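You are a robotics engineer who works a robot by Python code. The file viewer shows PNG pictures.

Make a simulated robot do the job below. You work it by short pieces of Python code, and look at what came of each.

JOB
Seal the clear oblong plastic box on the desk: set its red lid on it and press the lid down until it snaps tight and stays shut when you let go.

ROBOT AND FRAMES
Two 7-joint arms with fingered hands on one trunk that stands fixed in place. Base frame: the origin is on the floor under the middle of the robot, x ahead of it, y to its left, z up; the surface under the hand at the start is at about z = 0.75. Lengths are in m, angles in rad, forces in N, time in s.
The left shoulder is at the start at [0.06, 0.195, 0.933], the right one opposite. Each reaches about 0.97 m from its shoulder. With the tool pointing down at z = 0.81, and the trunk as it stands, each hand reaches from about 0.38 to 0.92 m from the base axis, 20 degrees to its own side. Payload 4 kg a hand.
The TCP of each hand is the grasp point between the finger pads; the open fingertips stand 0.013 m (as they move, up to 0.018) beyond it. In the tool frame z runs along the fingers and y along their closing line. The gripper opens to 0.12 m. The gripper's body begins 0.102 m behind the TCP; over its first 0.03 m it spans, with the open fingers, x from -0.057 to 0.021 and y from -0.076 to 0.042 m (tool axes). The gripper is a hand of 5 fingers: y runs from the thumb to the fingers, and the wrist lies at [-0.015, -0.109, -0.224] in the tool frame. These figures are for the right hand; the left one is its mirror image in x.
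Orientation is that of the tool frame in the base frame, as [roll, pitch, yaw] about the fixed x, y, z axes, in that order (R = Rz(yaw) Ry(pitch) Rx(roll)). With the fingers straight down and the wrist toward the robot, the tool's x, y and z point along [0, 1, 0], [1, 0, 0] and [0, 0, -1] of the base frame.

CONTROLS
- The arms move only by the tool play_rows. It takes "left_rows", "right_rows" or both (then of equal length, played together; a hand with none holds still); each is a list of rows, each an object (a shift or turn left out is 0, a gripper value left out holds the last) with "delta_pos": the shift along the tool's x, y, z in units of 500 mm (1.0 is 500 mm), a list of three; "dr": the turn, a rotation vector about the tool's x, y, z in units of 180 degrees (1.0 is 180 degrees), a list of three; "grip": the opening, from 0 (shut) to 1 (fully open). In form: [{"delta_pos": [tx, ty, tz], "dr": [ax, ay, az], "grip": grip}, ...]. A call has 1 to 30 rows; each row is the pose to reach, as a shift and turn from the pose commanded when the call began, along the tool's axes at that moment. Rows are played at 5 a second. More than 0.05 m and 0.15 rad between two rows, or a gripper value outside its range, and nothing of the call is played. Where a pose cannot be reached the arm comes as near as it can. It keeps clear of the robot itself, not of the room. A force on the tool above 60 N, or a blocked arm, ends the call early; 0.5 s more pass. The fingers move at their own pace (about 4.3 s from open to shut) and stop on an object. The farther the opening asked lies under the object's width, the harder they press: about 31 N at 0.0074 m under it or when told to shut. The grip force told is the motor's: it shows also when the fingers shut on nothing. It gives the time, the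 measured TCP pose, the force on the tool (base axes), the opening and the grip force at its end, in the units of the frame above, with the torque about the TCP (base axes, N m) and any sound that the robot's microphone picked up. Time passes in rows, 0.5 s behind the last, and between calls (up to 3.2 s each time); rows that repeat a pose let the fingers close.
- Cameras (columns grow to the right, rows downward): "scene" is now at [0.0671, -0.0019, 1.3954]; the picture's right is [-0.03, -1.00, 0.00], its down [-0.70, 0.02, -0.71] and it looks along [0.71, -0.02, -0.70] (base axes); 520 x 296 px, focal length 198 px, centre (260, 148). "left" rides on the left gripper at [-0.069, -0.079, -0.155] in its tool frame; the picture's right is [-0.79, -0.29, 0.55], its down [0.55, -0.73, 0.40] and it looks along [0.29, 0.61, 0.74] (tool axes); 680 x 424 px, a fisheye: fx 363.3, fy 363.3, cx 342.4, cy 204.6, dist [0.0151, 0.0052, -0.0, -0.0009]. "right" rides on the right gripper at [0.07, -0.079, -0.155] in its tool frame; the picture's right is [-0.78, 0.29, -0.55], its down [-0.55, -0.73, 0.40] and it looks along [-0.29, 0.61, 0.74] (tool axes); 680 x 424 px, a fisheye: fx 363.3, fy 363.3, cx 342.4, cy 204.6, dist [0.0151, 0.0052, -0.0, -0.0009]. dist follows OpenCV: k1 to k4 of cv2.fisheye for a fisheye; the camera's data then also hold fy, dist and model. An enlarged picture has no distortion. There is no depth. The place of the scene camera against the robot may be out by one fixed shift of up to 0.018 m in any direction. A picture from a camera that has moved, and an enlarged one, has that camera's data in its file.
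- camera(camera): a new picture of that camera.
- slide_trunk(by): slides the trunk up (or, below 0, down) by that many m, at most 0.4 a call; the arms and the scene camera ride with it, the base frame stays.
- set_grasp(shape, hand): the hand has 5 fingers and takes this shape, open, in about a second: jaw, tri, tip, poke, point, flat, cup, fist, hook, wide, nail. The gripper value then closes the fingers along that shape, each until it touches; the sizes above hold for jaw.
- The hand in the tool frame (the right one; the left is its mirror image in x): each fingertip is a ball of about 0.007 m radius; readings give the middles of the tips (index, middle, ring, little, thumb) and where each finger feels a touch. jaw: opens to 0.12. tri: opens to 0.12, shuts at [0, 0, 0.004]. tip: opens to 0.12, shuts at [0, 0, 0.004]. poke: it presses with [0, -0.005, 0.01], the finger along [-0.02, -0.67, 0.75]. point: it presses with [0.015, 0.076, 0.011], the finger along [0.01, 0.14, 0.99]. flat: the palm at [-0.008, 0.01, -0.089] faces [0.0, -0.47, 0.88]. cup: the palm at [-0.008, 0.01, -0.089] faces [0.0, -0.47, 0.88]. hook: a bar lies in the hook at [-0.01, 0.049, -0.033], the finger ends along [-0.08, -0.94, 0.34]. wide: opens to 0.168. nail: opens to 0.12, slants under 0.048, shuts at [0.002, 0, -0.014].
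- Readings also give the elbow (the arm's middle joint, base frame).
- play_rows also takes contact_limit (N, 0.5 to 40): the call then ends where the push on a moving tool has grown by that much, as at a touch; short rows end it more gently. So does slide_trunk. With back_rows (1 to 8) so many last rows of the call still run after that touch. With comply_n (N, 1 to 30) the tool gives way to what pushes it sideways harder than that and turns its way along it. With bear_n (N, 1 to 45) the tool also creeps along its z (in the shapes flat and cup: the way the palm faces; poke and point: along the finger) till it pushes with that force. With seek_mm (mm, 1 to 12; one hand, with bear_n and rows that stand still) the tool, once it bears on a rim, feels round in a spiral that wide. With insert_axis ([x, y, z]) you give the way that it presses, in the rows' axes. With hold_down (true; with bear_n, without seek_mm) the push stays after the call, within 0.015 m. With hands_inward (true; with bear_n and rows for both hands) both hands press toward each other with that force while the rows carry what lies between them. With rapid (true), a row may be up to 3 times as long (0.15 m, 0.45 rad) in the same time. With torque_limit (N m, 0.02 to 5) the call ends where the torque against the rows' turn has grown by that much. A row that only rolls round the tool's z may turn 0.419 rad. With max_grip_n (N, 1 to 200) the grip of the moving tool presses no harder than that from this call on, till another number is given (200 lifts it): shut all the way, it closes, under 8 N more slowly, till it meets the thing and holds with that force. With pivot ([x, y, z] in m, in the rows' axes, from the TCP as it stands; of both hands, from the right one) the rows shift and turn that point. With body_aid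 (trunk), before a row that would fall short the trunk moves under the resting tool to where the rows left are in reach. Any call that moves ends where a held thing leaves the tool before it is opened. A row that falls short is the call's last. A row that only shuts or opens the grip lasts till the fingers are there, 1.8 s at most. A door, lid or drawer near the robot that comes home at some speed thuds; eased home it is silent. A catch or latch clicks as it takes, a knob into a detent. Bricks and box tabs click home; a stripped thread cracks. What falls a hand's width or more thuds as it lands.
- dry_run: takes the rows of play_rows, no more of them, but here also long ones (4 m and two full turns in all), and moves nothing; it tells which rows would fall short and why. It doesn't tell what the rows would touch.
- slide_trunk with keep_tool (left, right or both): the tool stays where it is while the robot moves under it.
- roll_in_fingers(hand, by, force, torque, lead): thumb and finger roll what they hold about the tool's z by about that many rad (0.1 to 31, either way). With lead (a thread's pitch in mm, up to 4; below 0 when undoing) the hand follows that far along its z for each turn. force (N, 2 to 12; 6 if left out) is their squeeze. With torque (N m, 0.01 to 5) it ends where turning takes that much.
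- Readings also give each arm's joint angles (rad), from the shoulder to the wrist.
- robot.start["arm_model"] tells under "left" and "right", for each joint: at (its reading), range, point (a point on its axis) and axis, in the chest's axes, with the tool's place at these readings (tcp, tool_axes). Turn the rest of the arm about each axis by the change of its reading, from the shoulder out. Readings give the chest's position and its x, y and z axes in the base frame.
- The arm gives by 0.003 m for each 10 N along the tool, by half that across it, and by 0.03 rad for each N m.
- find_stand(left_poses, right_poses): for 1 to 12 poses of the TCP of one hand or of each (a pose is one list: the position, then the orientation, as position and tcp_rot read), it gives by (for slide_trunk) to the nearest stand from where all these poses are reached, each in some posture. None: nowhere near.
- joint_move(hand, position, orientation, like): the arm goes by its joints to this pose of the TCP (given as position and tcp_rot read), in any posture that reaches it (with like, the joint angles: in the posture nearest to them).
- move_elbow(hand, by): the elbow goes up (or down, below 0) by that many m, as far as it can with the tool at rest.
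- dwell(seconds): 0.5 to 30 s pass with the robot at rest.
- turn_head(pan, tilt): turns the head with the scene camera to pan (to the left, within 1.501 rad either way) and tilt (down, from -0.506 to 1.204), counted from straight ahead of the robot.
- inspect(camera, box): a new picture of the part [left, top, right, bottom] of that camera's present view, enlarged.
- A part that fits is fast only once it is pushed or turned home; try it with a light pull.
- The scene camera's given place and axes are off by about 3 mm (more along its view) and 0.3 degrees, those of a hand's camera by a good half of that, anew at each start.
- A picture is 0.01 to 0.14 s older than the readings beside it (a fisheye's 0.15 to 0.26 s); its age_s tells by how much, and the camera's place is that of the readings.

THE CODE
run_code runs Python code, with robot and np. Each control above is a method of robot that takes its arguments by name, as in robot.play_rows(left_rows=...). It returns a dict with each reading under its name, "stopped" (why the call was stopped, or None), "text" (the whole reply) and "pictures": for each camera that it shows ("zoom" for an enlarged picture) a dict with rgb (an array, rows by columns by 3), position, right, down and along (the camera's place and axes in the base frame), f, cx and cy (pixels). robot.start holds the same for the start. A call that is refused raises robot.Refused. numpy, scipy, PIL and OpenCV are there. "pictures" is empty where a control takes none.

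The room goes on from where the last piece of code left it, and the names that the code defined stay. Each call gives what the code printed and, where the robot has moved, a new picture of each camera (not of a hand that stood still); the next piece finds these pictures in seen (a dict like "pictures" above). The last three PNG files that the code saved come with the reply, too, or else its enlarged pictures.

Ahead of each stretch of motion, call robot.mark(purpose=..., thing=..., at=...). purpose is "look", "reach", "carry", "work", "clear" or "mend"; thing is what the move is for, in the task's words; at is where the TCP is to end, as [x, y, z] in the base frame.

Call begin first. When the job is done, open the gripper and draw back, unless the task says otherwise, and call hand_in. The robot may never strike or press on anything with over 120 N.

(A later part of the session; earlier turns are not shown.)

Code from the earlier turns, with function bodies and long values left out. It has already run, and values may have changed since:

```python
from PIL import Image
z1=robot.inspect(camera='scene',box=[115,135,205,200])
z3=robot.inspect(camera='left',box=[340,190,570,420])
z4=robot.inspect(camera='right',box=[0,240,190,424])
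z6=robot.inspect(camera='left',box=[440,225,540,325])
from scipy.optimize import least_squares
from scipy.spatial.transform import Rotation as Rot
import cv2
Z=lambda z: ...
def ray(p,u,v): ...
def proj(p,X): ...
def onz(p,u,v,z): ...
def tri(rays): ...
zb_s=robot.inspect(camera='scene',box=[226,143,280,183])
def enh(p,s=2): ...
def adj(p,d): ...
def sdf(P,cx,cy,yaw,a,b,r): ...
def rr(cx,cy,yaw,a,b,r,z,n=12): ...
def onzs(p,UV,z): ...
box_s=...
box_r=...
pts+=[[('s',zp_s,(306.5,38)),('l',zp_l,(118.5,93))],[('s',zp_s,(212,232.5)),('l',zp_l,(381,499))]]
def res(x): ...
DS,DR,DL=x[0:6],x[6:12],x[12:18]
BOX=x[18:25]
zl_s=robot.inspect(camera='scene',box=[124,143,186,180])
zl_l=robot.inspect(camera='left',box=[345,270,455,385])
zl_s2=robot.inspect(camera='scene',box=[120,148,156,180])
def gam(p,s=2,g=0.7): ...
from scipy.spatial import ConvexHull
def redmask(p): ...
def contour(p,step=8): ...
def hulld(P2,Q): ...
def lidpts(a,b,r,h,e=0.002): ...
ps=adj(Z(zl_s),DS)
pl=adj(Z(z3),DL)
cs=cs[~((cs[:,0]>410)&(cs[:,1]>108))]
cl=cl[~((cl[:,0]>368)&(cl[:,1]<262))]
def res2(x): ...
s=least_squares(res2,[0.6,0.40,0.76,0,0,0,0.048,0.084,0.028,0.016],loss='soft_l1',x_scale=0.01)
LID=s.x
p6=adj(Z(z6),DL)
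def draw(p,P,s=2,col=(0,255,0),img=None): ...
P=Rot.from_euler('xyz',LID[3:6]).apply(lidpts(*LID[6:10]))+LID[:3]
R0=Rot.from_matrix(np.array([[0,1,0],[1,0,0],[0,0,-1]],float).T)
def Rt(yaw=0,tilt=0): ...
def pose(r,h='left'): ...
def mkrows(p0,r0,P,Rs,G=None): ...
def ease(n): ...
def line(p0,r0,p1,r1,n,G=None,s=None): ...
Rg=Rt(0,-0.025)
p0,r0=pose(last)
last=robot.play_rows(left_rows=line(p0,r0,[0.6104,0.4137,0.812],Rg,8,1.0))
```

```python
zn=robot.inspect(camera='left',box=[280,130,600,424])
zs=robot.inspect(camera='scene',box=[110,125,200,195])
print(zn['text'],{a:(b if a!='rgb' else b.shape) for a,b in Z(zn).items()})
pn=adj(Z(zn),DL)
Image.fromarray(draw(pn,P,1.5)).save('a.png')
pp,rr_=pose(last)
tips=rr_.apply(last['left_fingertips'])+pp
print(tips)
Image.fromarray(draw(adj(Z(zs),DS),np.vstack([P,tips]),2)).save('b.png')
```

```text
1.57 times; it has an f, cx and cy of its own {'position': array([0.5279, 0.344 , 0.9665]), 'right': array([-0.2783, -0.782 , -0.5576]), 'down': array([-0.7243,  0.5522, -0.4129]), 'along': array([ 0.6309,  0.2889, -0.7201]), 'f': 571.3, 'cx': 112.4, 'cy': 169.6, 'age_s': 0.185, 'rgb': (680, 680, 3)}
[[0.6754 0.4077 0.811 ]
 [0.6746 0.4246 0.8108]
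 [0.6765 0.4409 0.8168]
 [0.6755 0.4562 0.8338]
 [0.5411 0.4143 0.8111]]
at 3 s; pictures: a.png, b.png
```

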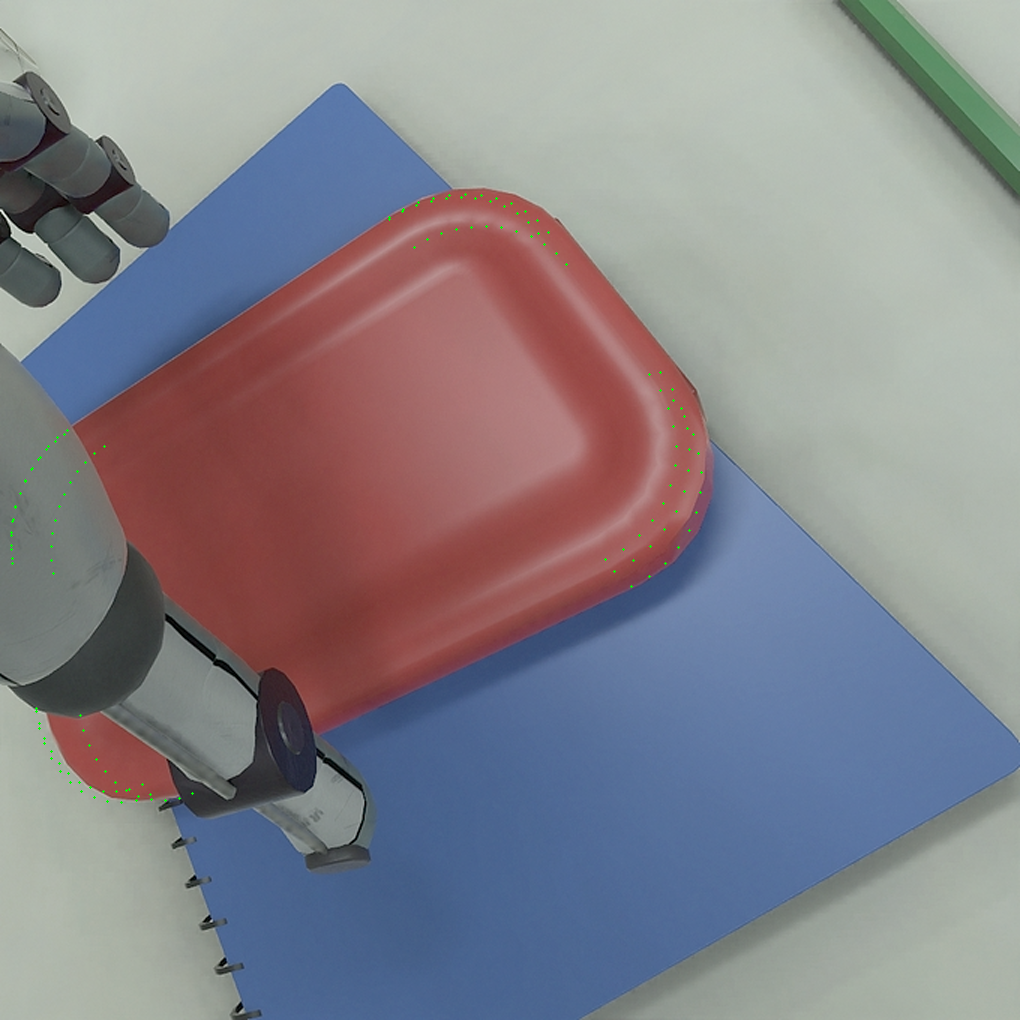

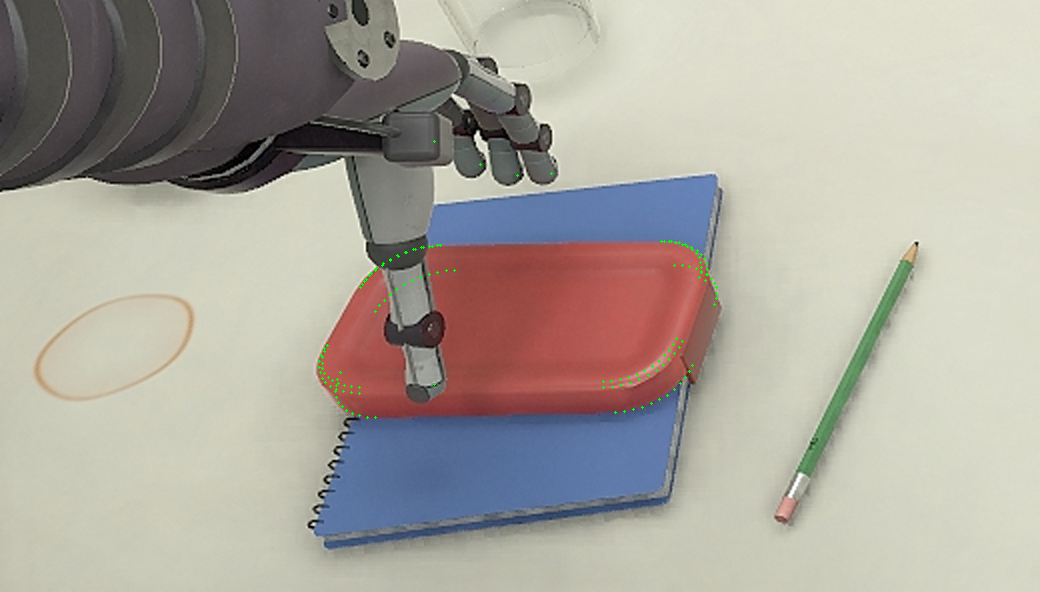

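```python
def adjc(p,d):
    M=np.c_[p['right'],p['down'],p['along']]
    return adj(p,np.r_[M@d[:3],M@d[3:]])
cn=contour(Z(zn))
keep=((cn[:,0]>222))|((cn[:,0]>55)&(cn[:,1]<282))|((cn[:,0]<108)&(cn[:,1]>484)&((cn[:,0]<60)|(cn[:,1]>526)))
cn=cn[keep]
pts2=[o for o in pts if not any(z is z1 for c,z,uv in o)]
pts2=pts2[:-2]+[[('s',zl_s,(1032/2.5,482/2.5)),('l',z6,(517,389)),('l',zn,(695/1.5,390/1.5))],[('l',z6,(347,145)),('l',zn,(558/1.5,219/1.5))],[('l',z3,(239,28)),('l',zn,(339/1.5,83/1.5))]]+pts2[-2:]
X0=np.array([tri([ray(Z(z),*uv) for c,z,uv in o])[0] for o in pts2])
def res3(x):
    D={'s':x[0:6],'r':x[6:12],'l':x[12:18]};B=x[18:25];Ld=x[25:36];X=x[36:].reshape(-1,3)
    r=[D['s'][:3]/0.010,D['s'][3:]/0.004,D['r'][:3]/0.0018,D['r'][3:]/0.003,D['l'][:3]/0.0018,D['l'][3:]/0.003]
    for o,Xi in zip(pts2,X):
        for c,z,uv in o: r.append((proj(adjc(Z(z),D[c]),Xi)[0]-uv)/1.5)
    r.append(sdf(onzs(adjc(Z(zb_s),D['s']),box_s,B[6]),*B[:6])/0.001)
    r.append(sdf(onzs(adjc(Z(z4),D['r']),box_r,B[6]),*B[:6])/0.001)
    r.append([(X[-1,2]-X[0,2]-0.002)/0.001,(X[-2,2]-X[0,2]-0.002)/0.001,(X[1,2]-X[0,2])/0.0005])
    P=Rot.from_euler('xyz',Ld[3:6]).apply(lidpts(*Ld[6:11]))+Ld[:3]
    r+=[hulld(proj(adjc(Z(zl_s),D['s']),P),cs)/3,hulld(proj(adjc(Z(z3),D['l']),P),cl)/3,hulld(proj(adjc(Z(zn),D['l']),P),cn)/3,Ld[3:5]/0.01,[(Ld[10]-0.002)/0.001]]
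    return np.concatenate(r)
s=least_squares(res3,np.r_[np.zeros(18),BOX,LID,0.002,X0.ravel()],loss='soft_l1',x_scale=0.01);x=s.x
print(s.cost);print(x[:18].reshape(3,6));print('box',x[18:25]);print('lid',x[25:36]);print(x[36:].reshape(-1,3))
print(np.sqrt(np.diag(np.linalg.inv(s.jac.T@s.jac)))[:36])
CS,CR,CL=x[0:6],x[6:12],x[12:18];BOX=x[18:25];LID=x[25:36];X3=x.copy()
```

```text
15.671245897400443
[[-0.0051  0.0078  0.0043  0.0016  0.0064 -0.0029]
 [ 0.0005 -0.0005 -0.0003 -0.0007  0.0001 -0.0008]
 [ 0.0004  0.0003  0.      0.0035  0.0092 -0.0013]]
box [ 0.5836  0.0084 -0.2887  0.0457  0.0809  0.0269  0.8114]
lid [ 0.6092  0.4086  0.7654 -0.001  -0.0013  0.0004  0.048   0.084   0.0296
  0.0165  0.002 ]
[[0.9816 0.1727 0.7551]
 [1.0999 0.1728 0.7553]
 [1.0635 0.1445 0.749 ]
 [1.0032 0.1447 0.7472]
 [0.9013 0.0963 0.7634]
 [0.9264 0.023  0.7902]
 [0.5846 0.325  0.7772]
 [0.6336 0.3245 0.7762]
 [0.7222 0.3477 0.7632]
 [0.6757 0.2346 0.7572]
 [0.5215 0.2621 0.7572]]
[0.0032 0.0028 0.0032 0.0025 0.0034 0.0028 0.0017 0.0015 0.0016 0.0023
 0.0027 0.0025 0.0015 0.0016 0.0016 0.0018 0.0018 0.0025 0.0016 0.0017
 0.0058 0.0004 0.0006 0.0011 0.0025 0.0017 0.0017 0.0022 0.0064 0.0092
 0.0048 0.0004 0.0005 0.0007 0.0016 0.001 ]
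at 3 s; pictures: none, as the robot has not moved
```

```python
def res4(y):
    x=y[:-24];E=y[-24:].reshape(4,6)
    D={'s':x[0:6],'r':x[6:12],'l':x[12:18]};B=x[18:25];Ld=x[25:36];X=x[36:].reshape(-1,3)
    def cam(c,z): return adjc(Z(z),D[c]+(E[3] if z is zn else E['srl'.index(c)]))
    r=[D['s'][:3]/0.010,D['s'][3:]/0.004,D['r'][:3]/0.0015,D['r'][3:]/0.0025,D['l'][:3]/0.0015,D['l'][3:]/0.0025,E[:,:3].ravel()/0.001,E[:,3:].ravel()/0.002]
    for o,Xi in zip(pts2,X):
        for c,z,uv in o: r.append((proj(cam(c,z),Xi)[0]-uv)/1.5)
    r.append(sdf(onzs(cam('s',zb_s),box_s,B[6]),*B[:6])/0.001)
    r.append(sdf(onzs(cam('r',z4),box_r,B[6]),*B[:6])/0.001)
    r.append([(X[-1,2]-X[0,2]-0.002)/0.001,(X[-2,2]-X[0,2]-0.002)/0.001,(X[1,2]-X[0,2])/0.0005])
    P=Rot.from_euler('xyz',Ld[3:6]).apply(lidpts(*Ld[6:11]))+Ld[:3]
    r+=[hulld(proj(cam('s',zl_s),P),cs)/3,hulld(proj(cam('l',z3),P),cl)/3,hulld(proj(cam('l',zn),P),cn)/3,Ld[3:5]/0.01,[(Ld[10]-0.002)/0.001]]
    return np.concatenate(r)
s=least_squares(res4,np.r_[X3,np.zeros(24)],loss='soft_l1',x_scale=0.01);x=s.x
print(s.cost);print(x[:18].reshape(3,6));print('box',x[18:25]);print('lid',x[25:36]);print(x[36:-24].reshape(-1,3));print(x[-24:].reshape(4,6))
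CS,CR,CL=x[0:6],x[6:12],x[12:18];BOX=x[18:25];LID=x[25:36];X4=x.copy()
cp,cr=np.array([0.6104,0.4137,0.812]),Rg
tgt=np.array([LID[0],LID[1],0.7765])
last=robot.play_rows(left_rows=line(cp,cr,tgt,Rg,6,1.0),contact_limit=5)
print(last['text'])
```

```text
9.983608478186996
[[-0.0029  0.0077  0.0036  0.0007  0.0023 -0.0018]
 [ 0.0001 -0.0005 -0.0003  0.0003 -0.0003 -0.0005]
 [ 0.0005  0.0001  0.0001 -0.      0.0006  0.0008]]
box [ 0.5837  0.0092 -0.2884  0.0458  0.0811  0.027   0.8105]
lid [ 0.6101  0.4115  0.7641  0.0013 -0.0007  0.0009  0.0485  0.0845  0.0299
  0.0162  0.002 ]
[[0.9849 0.1753 0.7525]
 [1.1042 0.1757 0.7525]
 [1.068  0.1472 0.7458]
 [1.007  0.1473 0.744 ]
 [0.9043 0.0984 0.7603]
 [0.9302 0.0245 0.7866]
 [0.5855 0.3271 0.7756]
 [0.6352 0.3267 0.7731]
 [0.7236 0.3506 0.7621]
 [0.6774 0.2366 0.7547]
 [0.5223 0.2638 0.7547]]
[[-0.      0.0001  0.      0.0002  0.0005 -0.0004]
 [ 0.0001 -0.0002 -0.0001  0.0002 -0.0002 -0.0003]
 [ 0.0008 -0.0005 -0.0003  0.0002  0.0007  0.0001]
 [-0.0005  0.0006  0.0003 -0.0002 -0.0003  0.0004]]
time_s: 5.2
left_position: [0.6086, 0.41, 0.7788]
left_tcp_rot: [3.119, -0.004, 1.569]
left_contact_force: [0.0, -0.6, -0.8]
left_moment: [0.02, 0.0, 0.02]
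left_finger_gap: 0.1197
left_gripper_force: 0.1
left_shape: jaw
left_fingertips: [[-0.0058, 0.0671, 0.0051], [0.0111, 0.0663, 0.0053], [0.0274, 0.0683, -0.0005], [0.0428, 0.0676, -0.0175], [0.0006, -0.0672, 0.002]]
left_joint angles: [0.188, 0.361, -0.117, 1.883, -0.279, 0.164, -0.15]
left_elbow: [0.2188, 0.3363, 1.2184]
right_position: [0.6718, -0.1003, 0.9795]
right_tcp_rot: [-3.14, 0.001, 1.57]
right_contact_force: [-0.7, -0.6, 0.2]
right_moment: [0.02, 0.01, 0.0]
right_finger_gap: 0.1199
right_gripper_force: 0.1
right_shape: jaw
right_fingertips: [[0.0055, 0.0676, 0.0056], [-0.0112, 0.0671, 0.0056], [-0.0282, 0.0677, -0.0001], [-0.0429, 0.0691, -0.018], [-0.0002, -0.0666, 0.0024]]
right_joint angles: [-0.592, 0.419, -0.232, 1.613, -0.668, 0.714, 0.71]
right_elbow: [0.2125, -0.2155, 1.2551]
left joints allow a turn about the tool's z of: [3.142, -3.316]
trunk travel left (down, up): [-0.355, 0.235]
chest position: [0.002, 0.0012, 0.9334]
chest axes: [[1.0, 0.0, -0.002], [0.0, 1.0, -0.0007], [0.002, 0.0007, 1.0]]
head pan, tilt: [-0.03, 0.777]
at 5 s; pictures: scene, left
```

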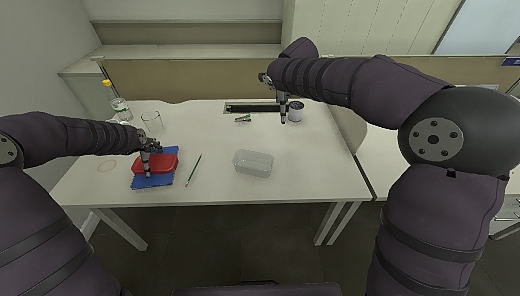

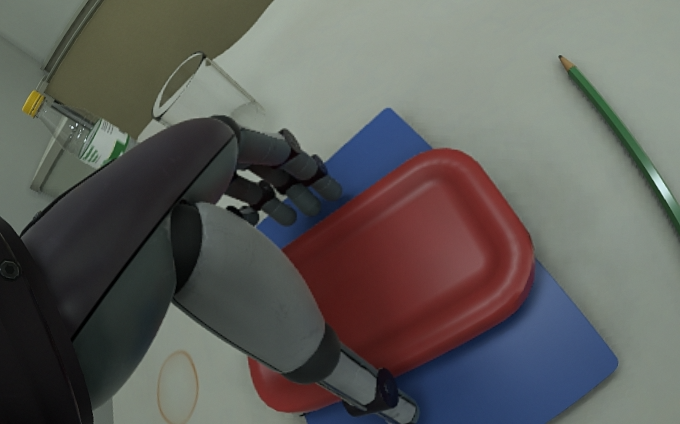

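```python
cp=tgt.copy()
zn2=robot.inspect(camera='left',box=[240,100,570,424])
zs2=robot.inspect(camera='scene',box=[120,140,190,190])
P=Rot.from_euler('xyz',LID[3:6]).apply(lidpts(*LID[6:11]))+LID[:3]
pp,rr_=pose(last)
tips=rr_.apply(last['left_fingertips'])+pp
print(tips)
def show(p,P,T,s):
    im=draw(p,P,s)
    for u,v in proj(p,T)*s: cv2.circle(im,(int(u),int(v)),4,(255,255,0),1)
    return im
Image.fromarray(show(adjc(Z(zn2),CL),P,tips,1.5)).save('a.png')
Image.fromarray(show(adjc(Z(zs2),CS),P,tips,2.5)).save('b.png')
for z,r in ((z3,robot.start),(zn2,last)):
    p_,r_=pose(r);q=Z(z);print(r_.inv().apply([q['position']-p_,q['right'],q['down'],q['along']]))
```

```text
[[0.6758 0.4041 0.7752]
 [0.675  0.421  0.775 ]
 [0.6769 0.4373 0.781 ]
 [0.6759 0.4526 0.798 ]
 [0.5415 0.4107 0.7753]]
[[-0.0674 -0.0789 -0.1548]
 [-0.7847 -0.2907  0.5476]
 [ 0.5496 -0.7347  0.3976]
 [ 0.2867  0.6129  0.7363]]
[[-0.0671 -0.0795 -0.1549]
 [-0.7853 -0.2889  0.5475]
 [ 0.5487 -0.7343  0.3995]
 [ 0.2866  0.6142  0.7353]]
at 5 s; pictures: a.png, b.png
```

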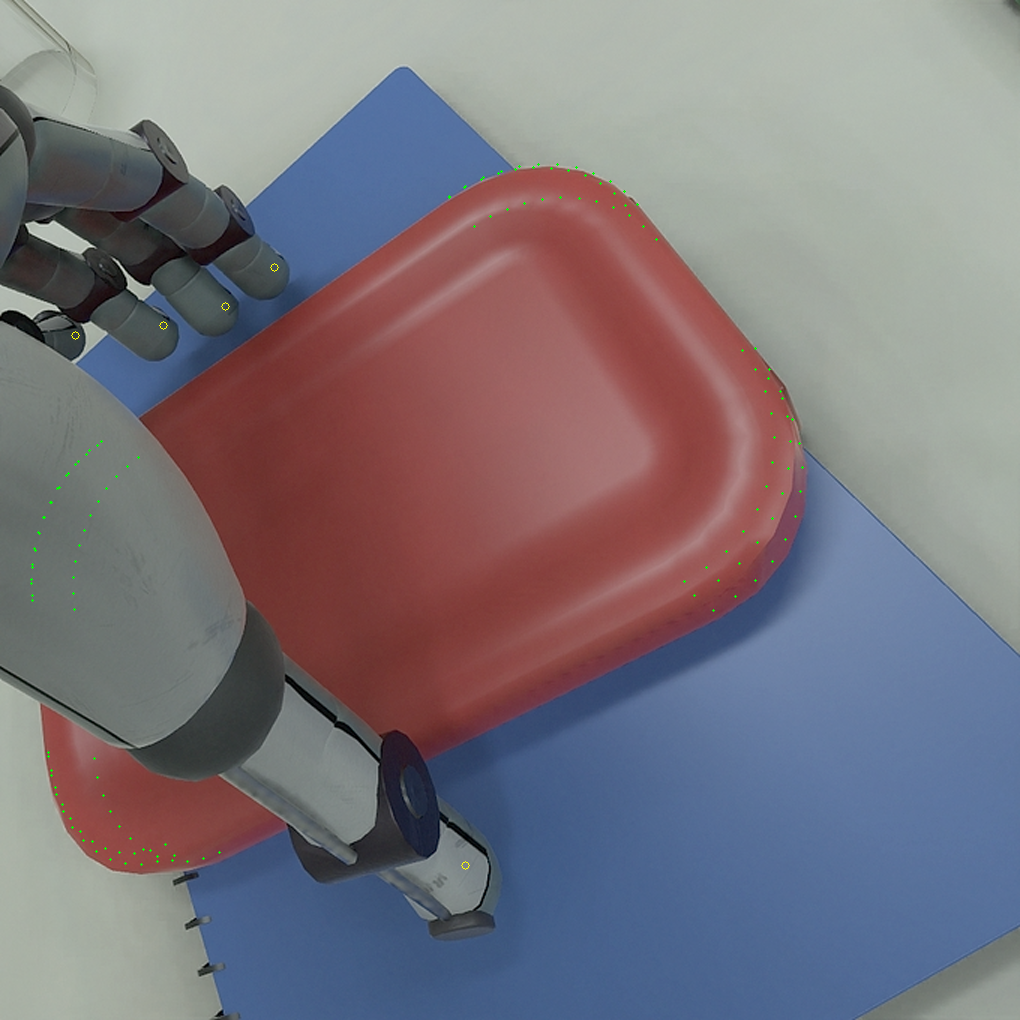

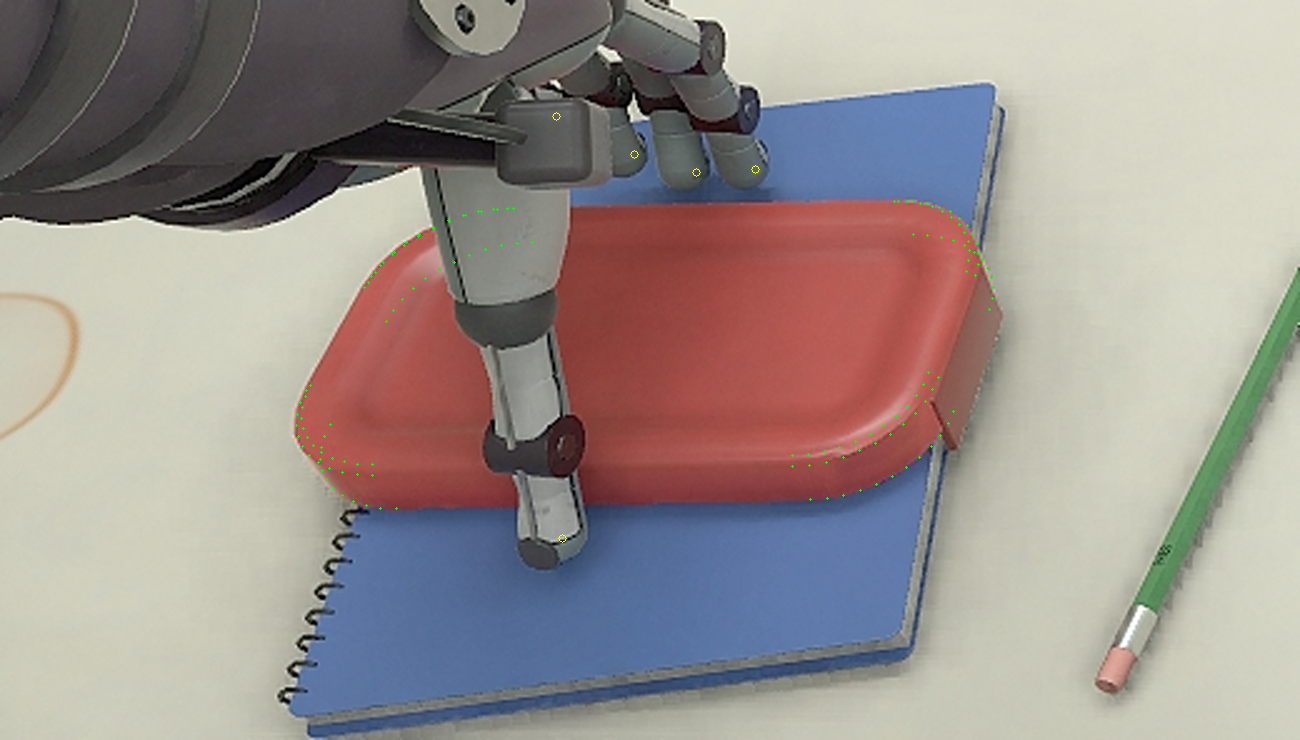

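```python
def brief(r):
    print('\n'.join(l for l in r['text'].split('\n') if not l.startswith(('right_','chest','head','trunk'))))
tgt=cp+np.array([0.0005,0,-0.0035])
rows=line(cp,cr,tgt,cr,2,[0.95,0.9])
rows+=[dict(rows[-1],grip=0.0)]*5
last=robot.play_rows(left_rows=rows,max_grip_n=14)
cp=tgt.copy();brief(last)
pp,rr_=pose(last);print(rr_.apply(last['left_fingertips'])+pp)
```

```text
time_s: 7.7
left_position: [0.6101, 0.411, 0.7766]
left_tcp_rot: [3.121, -0.004, 1.569]
left_contact_force: [-0.9, -0.1, 1.7]
left_mean force: [-0.03, 0.14, 0.95]
left_moment: [-0.03, 0.06, 0.0]
left_finger_gap: 0.0939
left_gripper_force: 14.6
left_shape: jaw
left_fingertips: [[-0.0056, 0.0545, 0.005], [0.0112, 0.0554, 0.005], [0.0275, 0.0548, 0.0002], [0.0424, 0.0517, -0.0151], [0.0002, -0.054, 0.0042]]
left_touch: [[-0.0056, 0.0503, 0.0052], [0.0116, 0.0503, 0.0047], [0.028, 0.0501, 0.0], -, [-0.0004, -0.0489, 0.0035]]
left_joint angles: [0.194, 0.367, -0.115, 1.881, -0.278, 0.162, -0.154]
left_elbow: [0.2173, 0.3369, 1.2157]
left joints allow a turn about the tool's z of: [3.142, -3.316]
[[0.6647 0.4053 0.7727]
 [0.6656 0.4221 0.7728]
 [0.6649 0.4384 0.7776]
 [0.6616 0.4532 0.7929]
 [0.5562 0.4113 0.7713]]
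at 8 s; pictures: scene, left
```

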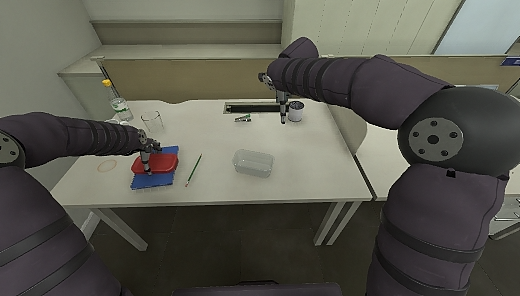

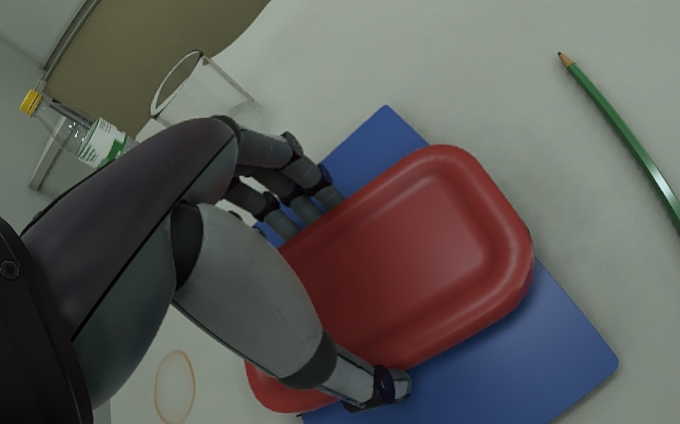

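```python
zg=robot.inspect(camera='left',box=[240,100,570,424]);grasp_read=last
def bez(C,t):
    C=[np.array(c,float) for c in C]
    while len(C)>1: C=[a*(1-t)+b*t for a,b in zip(C[:-1],C[1:])]
    return C[0]
Rb=Rt(BOX[2]-LID[5],-0.025)
tgt=np.array([BOX[0]+0.0005,BOX[1],0.848])
n=16;s_=ease(n)
C=[cp,cp+[0,0,0.08],cp+[0,-0.02,0.12],tgt+[0,0.08,0.05],tgt+[0,0,0.03],tgt]
Pp=[bez(C,t) for t in s_]
w=(cr.inv()*Rb).as_rotvec()
Rs=[cr*Rot.from_rotvec(w*(p[1]-cp[1])/(tgt[1]-cp[1])) for p in Pp]
print(np.array(Pp),np.linalg.norm(np.diff(Pp,axis=0),axis=1).max())
while np.linalg.norm(np.diff(Pp,axis=0),axis=1).max()>0.047:
    n+=1;Pp=[bez(C,t) for t in 0.5*ease(n)+0.5*np.arange(1,n+1)/n]
# resample by arc length with easing
T=np.linspace(0,1,400);Q=np.array([bez(C,t) for t in T]);A=np.r_[0,np.cumsum(np.linalg.norm(np.diff(Q,axis=0),axis=1))]
n=19;Pp=[np.array([np.interp(a*A[-1],A,Q[:,k]) for k in range(3)]) for a in ease(n)]
Rs=[cr*Rot.from_rotvec(w*(p[1]-cp[1])/(tgt[1]-cp[1])) for p in Pp]
rows=mkrows(cp,cr,Pp,Rs)
d=robot.dry_run(left_rows=rows);print(d['text'])
if 'every row is in reach' in d['text']:
    robot.mark(purpose='carry',thing='red lid onto the clear box',at=[float(BOX[0]),float(BOX[1]),0.815])
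    last=robot.play_rows(left_rows=rows);cp,cr=tgt.copy(),Rb;brief(last)
```

```text
[[0.6106 0.4115 0.7774]
 [0.6105 0.411  0.7895]
 [0.6104 0.408  0.8065]
 [0.6098 0.3988 0.8259]
 [0.6083 0.3782 0.845 ]
 [0.6057 0.3424 0.8614]
 [0.6019 0.2911 0.8736]
 [0.5974 0.2291 0.8808]
 [0.5929 0.1645 0.8831]
 [0.5891 0.1064 0.8809]
 [0.5864 0.0616 0.8756]
 [0.585  0.0323 0.8684]
 [0.5844 0.0169 0.8609]
 [0.5842 0.0107 0.8542]
 [0.5842 0.0093 0.8497]
 [0.5842 0.0092 0.848 ]] 0.06479303934081698
every row is in reach
left fingertips at the last pose, as now bent (base frame): [[0.633, -0.012, 0.846], [0.639, 0.004, 0.846], [0.644, 0.02, 0.851], [0.645, 0.035, 0.866], [0.532, 0.024, 0.844]]
time_s: 12.1
left_position: [0.5831, 0.0085, 0.8495]
left_tcp_rot: [3.121, 0.0, 1.285]
left_contact_force: [-0.4, -0.7, -0.2]
left_moment: [-0.04, 0.02, -0.01]
left_finger_gap: 0.0938
left_gripper_force: 14.2
left_shape: jaw
left_fingertips: [[-0.0053, 0.0536, 0.0052], [0.0112, 0.0554, 0.005], [0.0272, 0.0555, -0.0003], [0.0424, 0.0517, -0.0151], [0.0002, -0.054, 0.0042]]
left_touch: [[-0.0059, 0.0499, 0.0052], [0.0109, 0.0494, 0.0052], [0.0272, 0.0488, 0.0], -, [0.0002, -0.0481, 0.0027]]
left_joint angles: [-0.874, 0.438, -0.483, 2.133, -1.134, 0.199, 1.159]
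left_elbow: [0.1899, 0.1824, 1.2655]
left joints allow a turn about the tool's z of: [2.793, -1.745]
at 12 s; pictures: scene, left, 029_zoom.png
```

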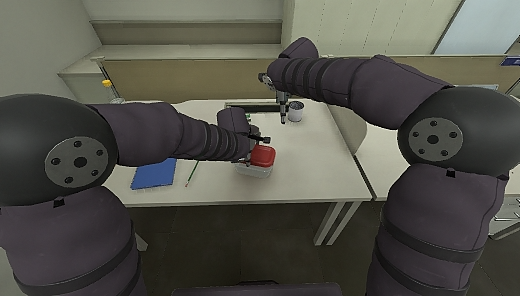

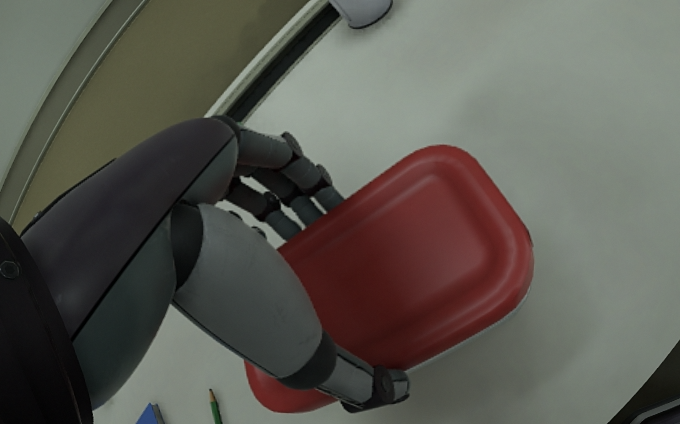

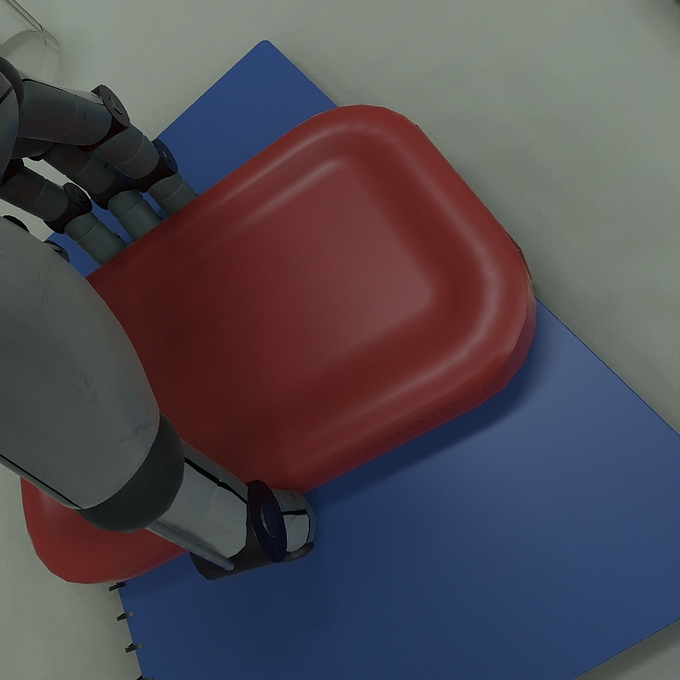

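```python
hs=robot.inspect(camera='scene',box=[226,138,288,183])
hr=robot.inspect(camera='right',box=[0,240,190,424])
hl=robot.inspect(camera='left',box=[240,100,570,424])
Image.fromarray(gam(Z(hs),2.5)).save('a.png')
Image.fromarray(gam(Z(hr),1.5)).save('b.png')
Image.fromarray(gam(Z(hl),1.5)).save('c.png')
for z in (hs,hr,hl): print({a:(b if a!='rgb' else b.shape) for a,b in Z(z).items()})
```

```text
{'position': array([ 0.0672, -0.003 ,  1.3959]), 'right': array([-0.0298, -0.9996, -0.0001]), 'down': array([-0.702 ,  0.021 , -0.7119]), 'along': array([ 0.7116, -0.0212, -0.7023]), 'f': 1300.2, 'cx': 279.7, 'cy': 65.8, 'age_s': 0.018, 'rgb': (296, 520, 3)}
{'position': array([ 0.5934, -0.0312,  1.1346]), 'right': array([ 0.2907, -0.7854,  0.5465]), 'down': array([-0.7366, -0.5482, -0.396 ]), 'along': array([ 0.6106, -0.2874, -0.7379]), 'f': 575.5, 'cx': 936.4, 'cy': 9.9, 'age_s': 0.234, 'rgb': (680, 680, 3)}
{'position': array([ 0.4834, -0.0335,  1.0039]), 'right': array([-0.489 , -0.6759, -0.5515]), 'down': array([-0.5413,  0.7309, -0.4157]), 'along': array([ 0.684 ,  0.0952, -0.7232]), 'f': 584.7, 'cx': 192.4, 'cy': 204.6, 'age_s': 0.18, 'rgb': (680, 680, 3)}
at 12 s; pictures: a.png, b.png, c.png
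```

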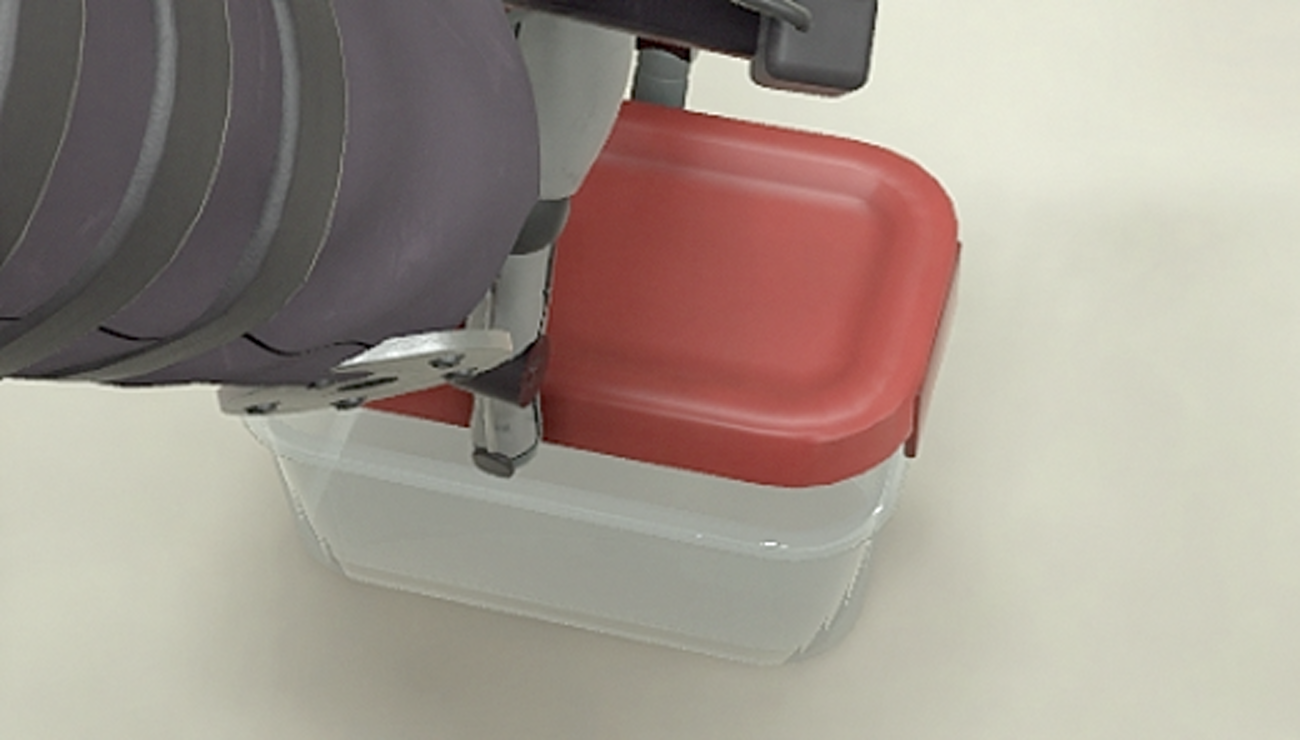

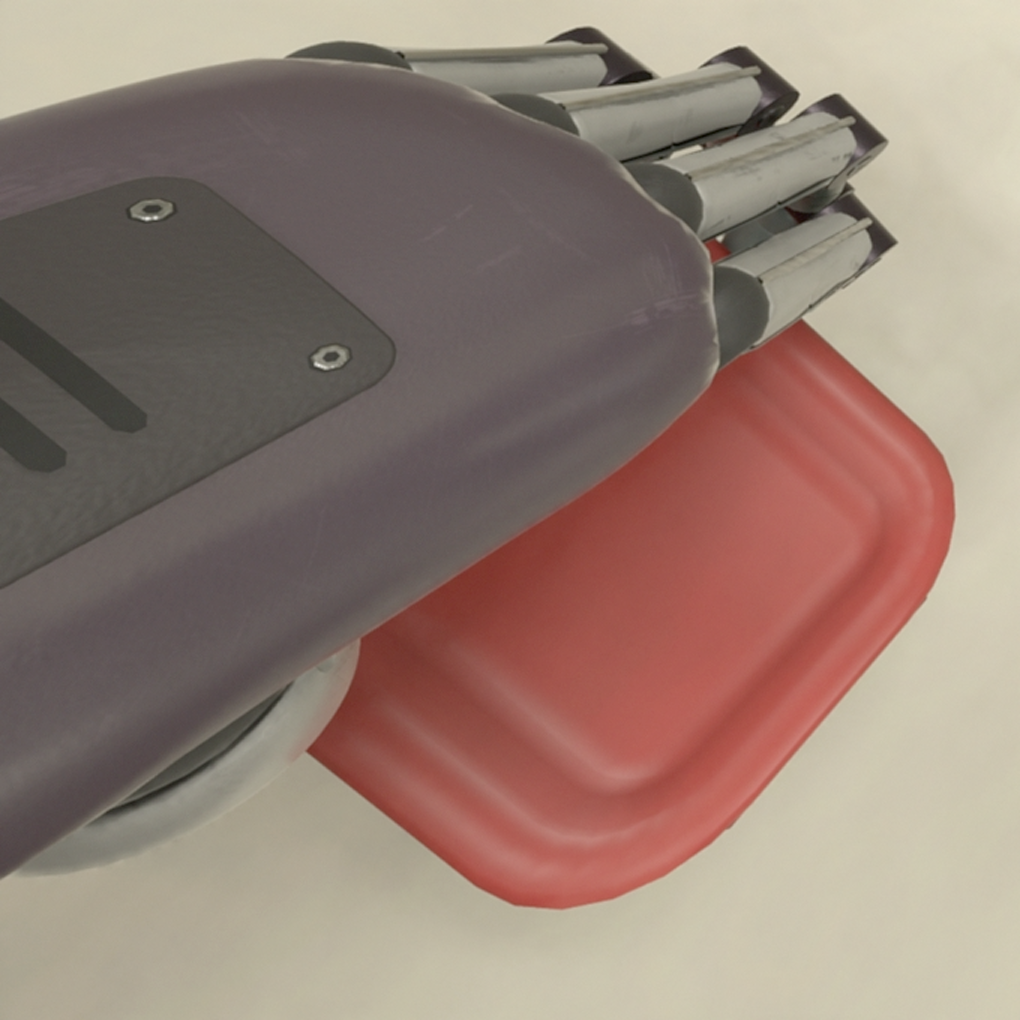

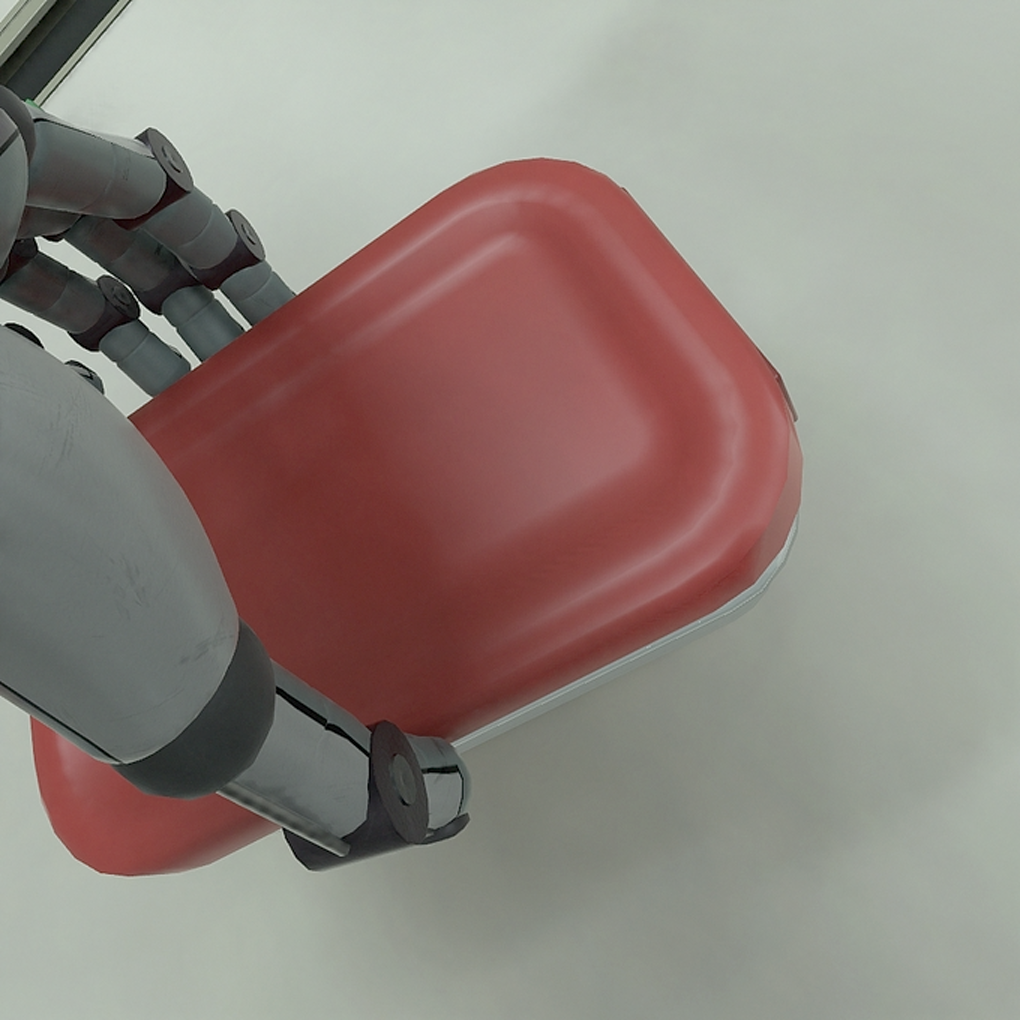

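```python
def same(z,zref):
    q=dict(Z(z))
    for k in('position','right','down','along'): q[k]=Z(zref)[k]
    return {'pictures':{'zoom':q}}
hs_=same(hs,zb_s);hr_=same(hr,z4)
c_hs=contour(Z(hs),4);u,v=c_hs.T*2.5
c_hs=c_hs[((u>700)&(v<235))|((u>555)&(v>440)&(u<895))|((u>375)&(u<465)&(v>405+0.19*(u-375)-3))]
c_hr=contour(Z(hr),6);u,v=c_hr.T*1.5
c_hr=c_hr[((u>815)&(v>330)&(v<585))|((v>760)&(u<715))]
c_hl=contour(Z(hl),8);u,v=c_hl.T*1.5
c_hl=c_hl[((u>305)&(v<300)&(u<615))|((u>480)&(v>430))|((u<270)&(v>835))|((u<60)&(v>745))]
rim_l=np.array([(797,525),(790,552),(775,577),(755,592),(730,606),(600,674),(470,741)])/1.5
def res5(y):
    x=y[:len(X4)];L2=y[len(X4):len(X4)+6];E2=y[len(X4)+6:]
    E=x[-24:].reshape(4,6);Ld=x[25:36]
    P=Rot.from_euler('xyz',L2[3:6]).apply(lidpts(*Ld[6:11]))+L2[:3]
    return np.concatenate([res4(x),hulld(proj(adjc(Z(hs_),x[0:6]+E[0]),P),c_hs)/2,hulld(proj(adjc(Z(hr_),x[6:12]+E[1]),P),c_hr)/2,hulld(proj(adjc(Z(hl),x[12:18]+E2),P),c_hl)/3,E2[:3]/0.001,E2[3:]/0.002,L2[3:5]/0.01])
s=least_squares(res5,np.r_[X4,0.583,0.009,0.836,0,0,-0.288,np.zeros(6)],loss='soft_l1',x_scale=0.01);y=s.x;x=y[:len(X4)]
L2=y[len(X4):len(X4)+6];E=x[-24:].reshape(4,6)
print(s.cost);print('box',x[18:25]);print('lid',x[25:36]);print('lid now',L2,'table',x[38]);print(y[-6:])
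BOX=x[18:25];LID=x[25:36];AS=x[0:6]+E[0];AR=x[6:12]+E[1];CL=x[12:18]
P=Rot.from_euler('xyz',L2[3:6]).apply(lidpts(*LID[6:11]))+L2[:3]
B=rr(*BOX)
for nm,p,sc in(('a',adjc(Z(hs_),AS),2.5),('b',adjc(Z(hr_),AR),1.5),('c',adjc(Z(hl),CL+y[-6:]),1.5)):
    im=draw(p,P,sc);im=draw(p,B,sc,(0,0,255),im);Image.fromarray(im).save(nm+'.png')
```

```text
14.304466617696953
box [ 0.5841  0.0082 -0.2873  0.0459  0.0813  0.0271  0.8098]
lid [ 0.6105  0.4123  0.763   0.0012 -0.0024  0.0008  0.049   0.085   0.03
  0.0154  0.0019]
lid now [ 0.5824  0.0101  0.8395 -0.0011  0.0068 -0.2791] table 0.7513770464984787
[-0.0002  0.0005 -0.0001 -0.0004 -0.0002 -0.    ]
at 12 s; pictures: a.png, b.png, c.png
```

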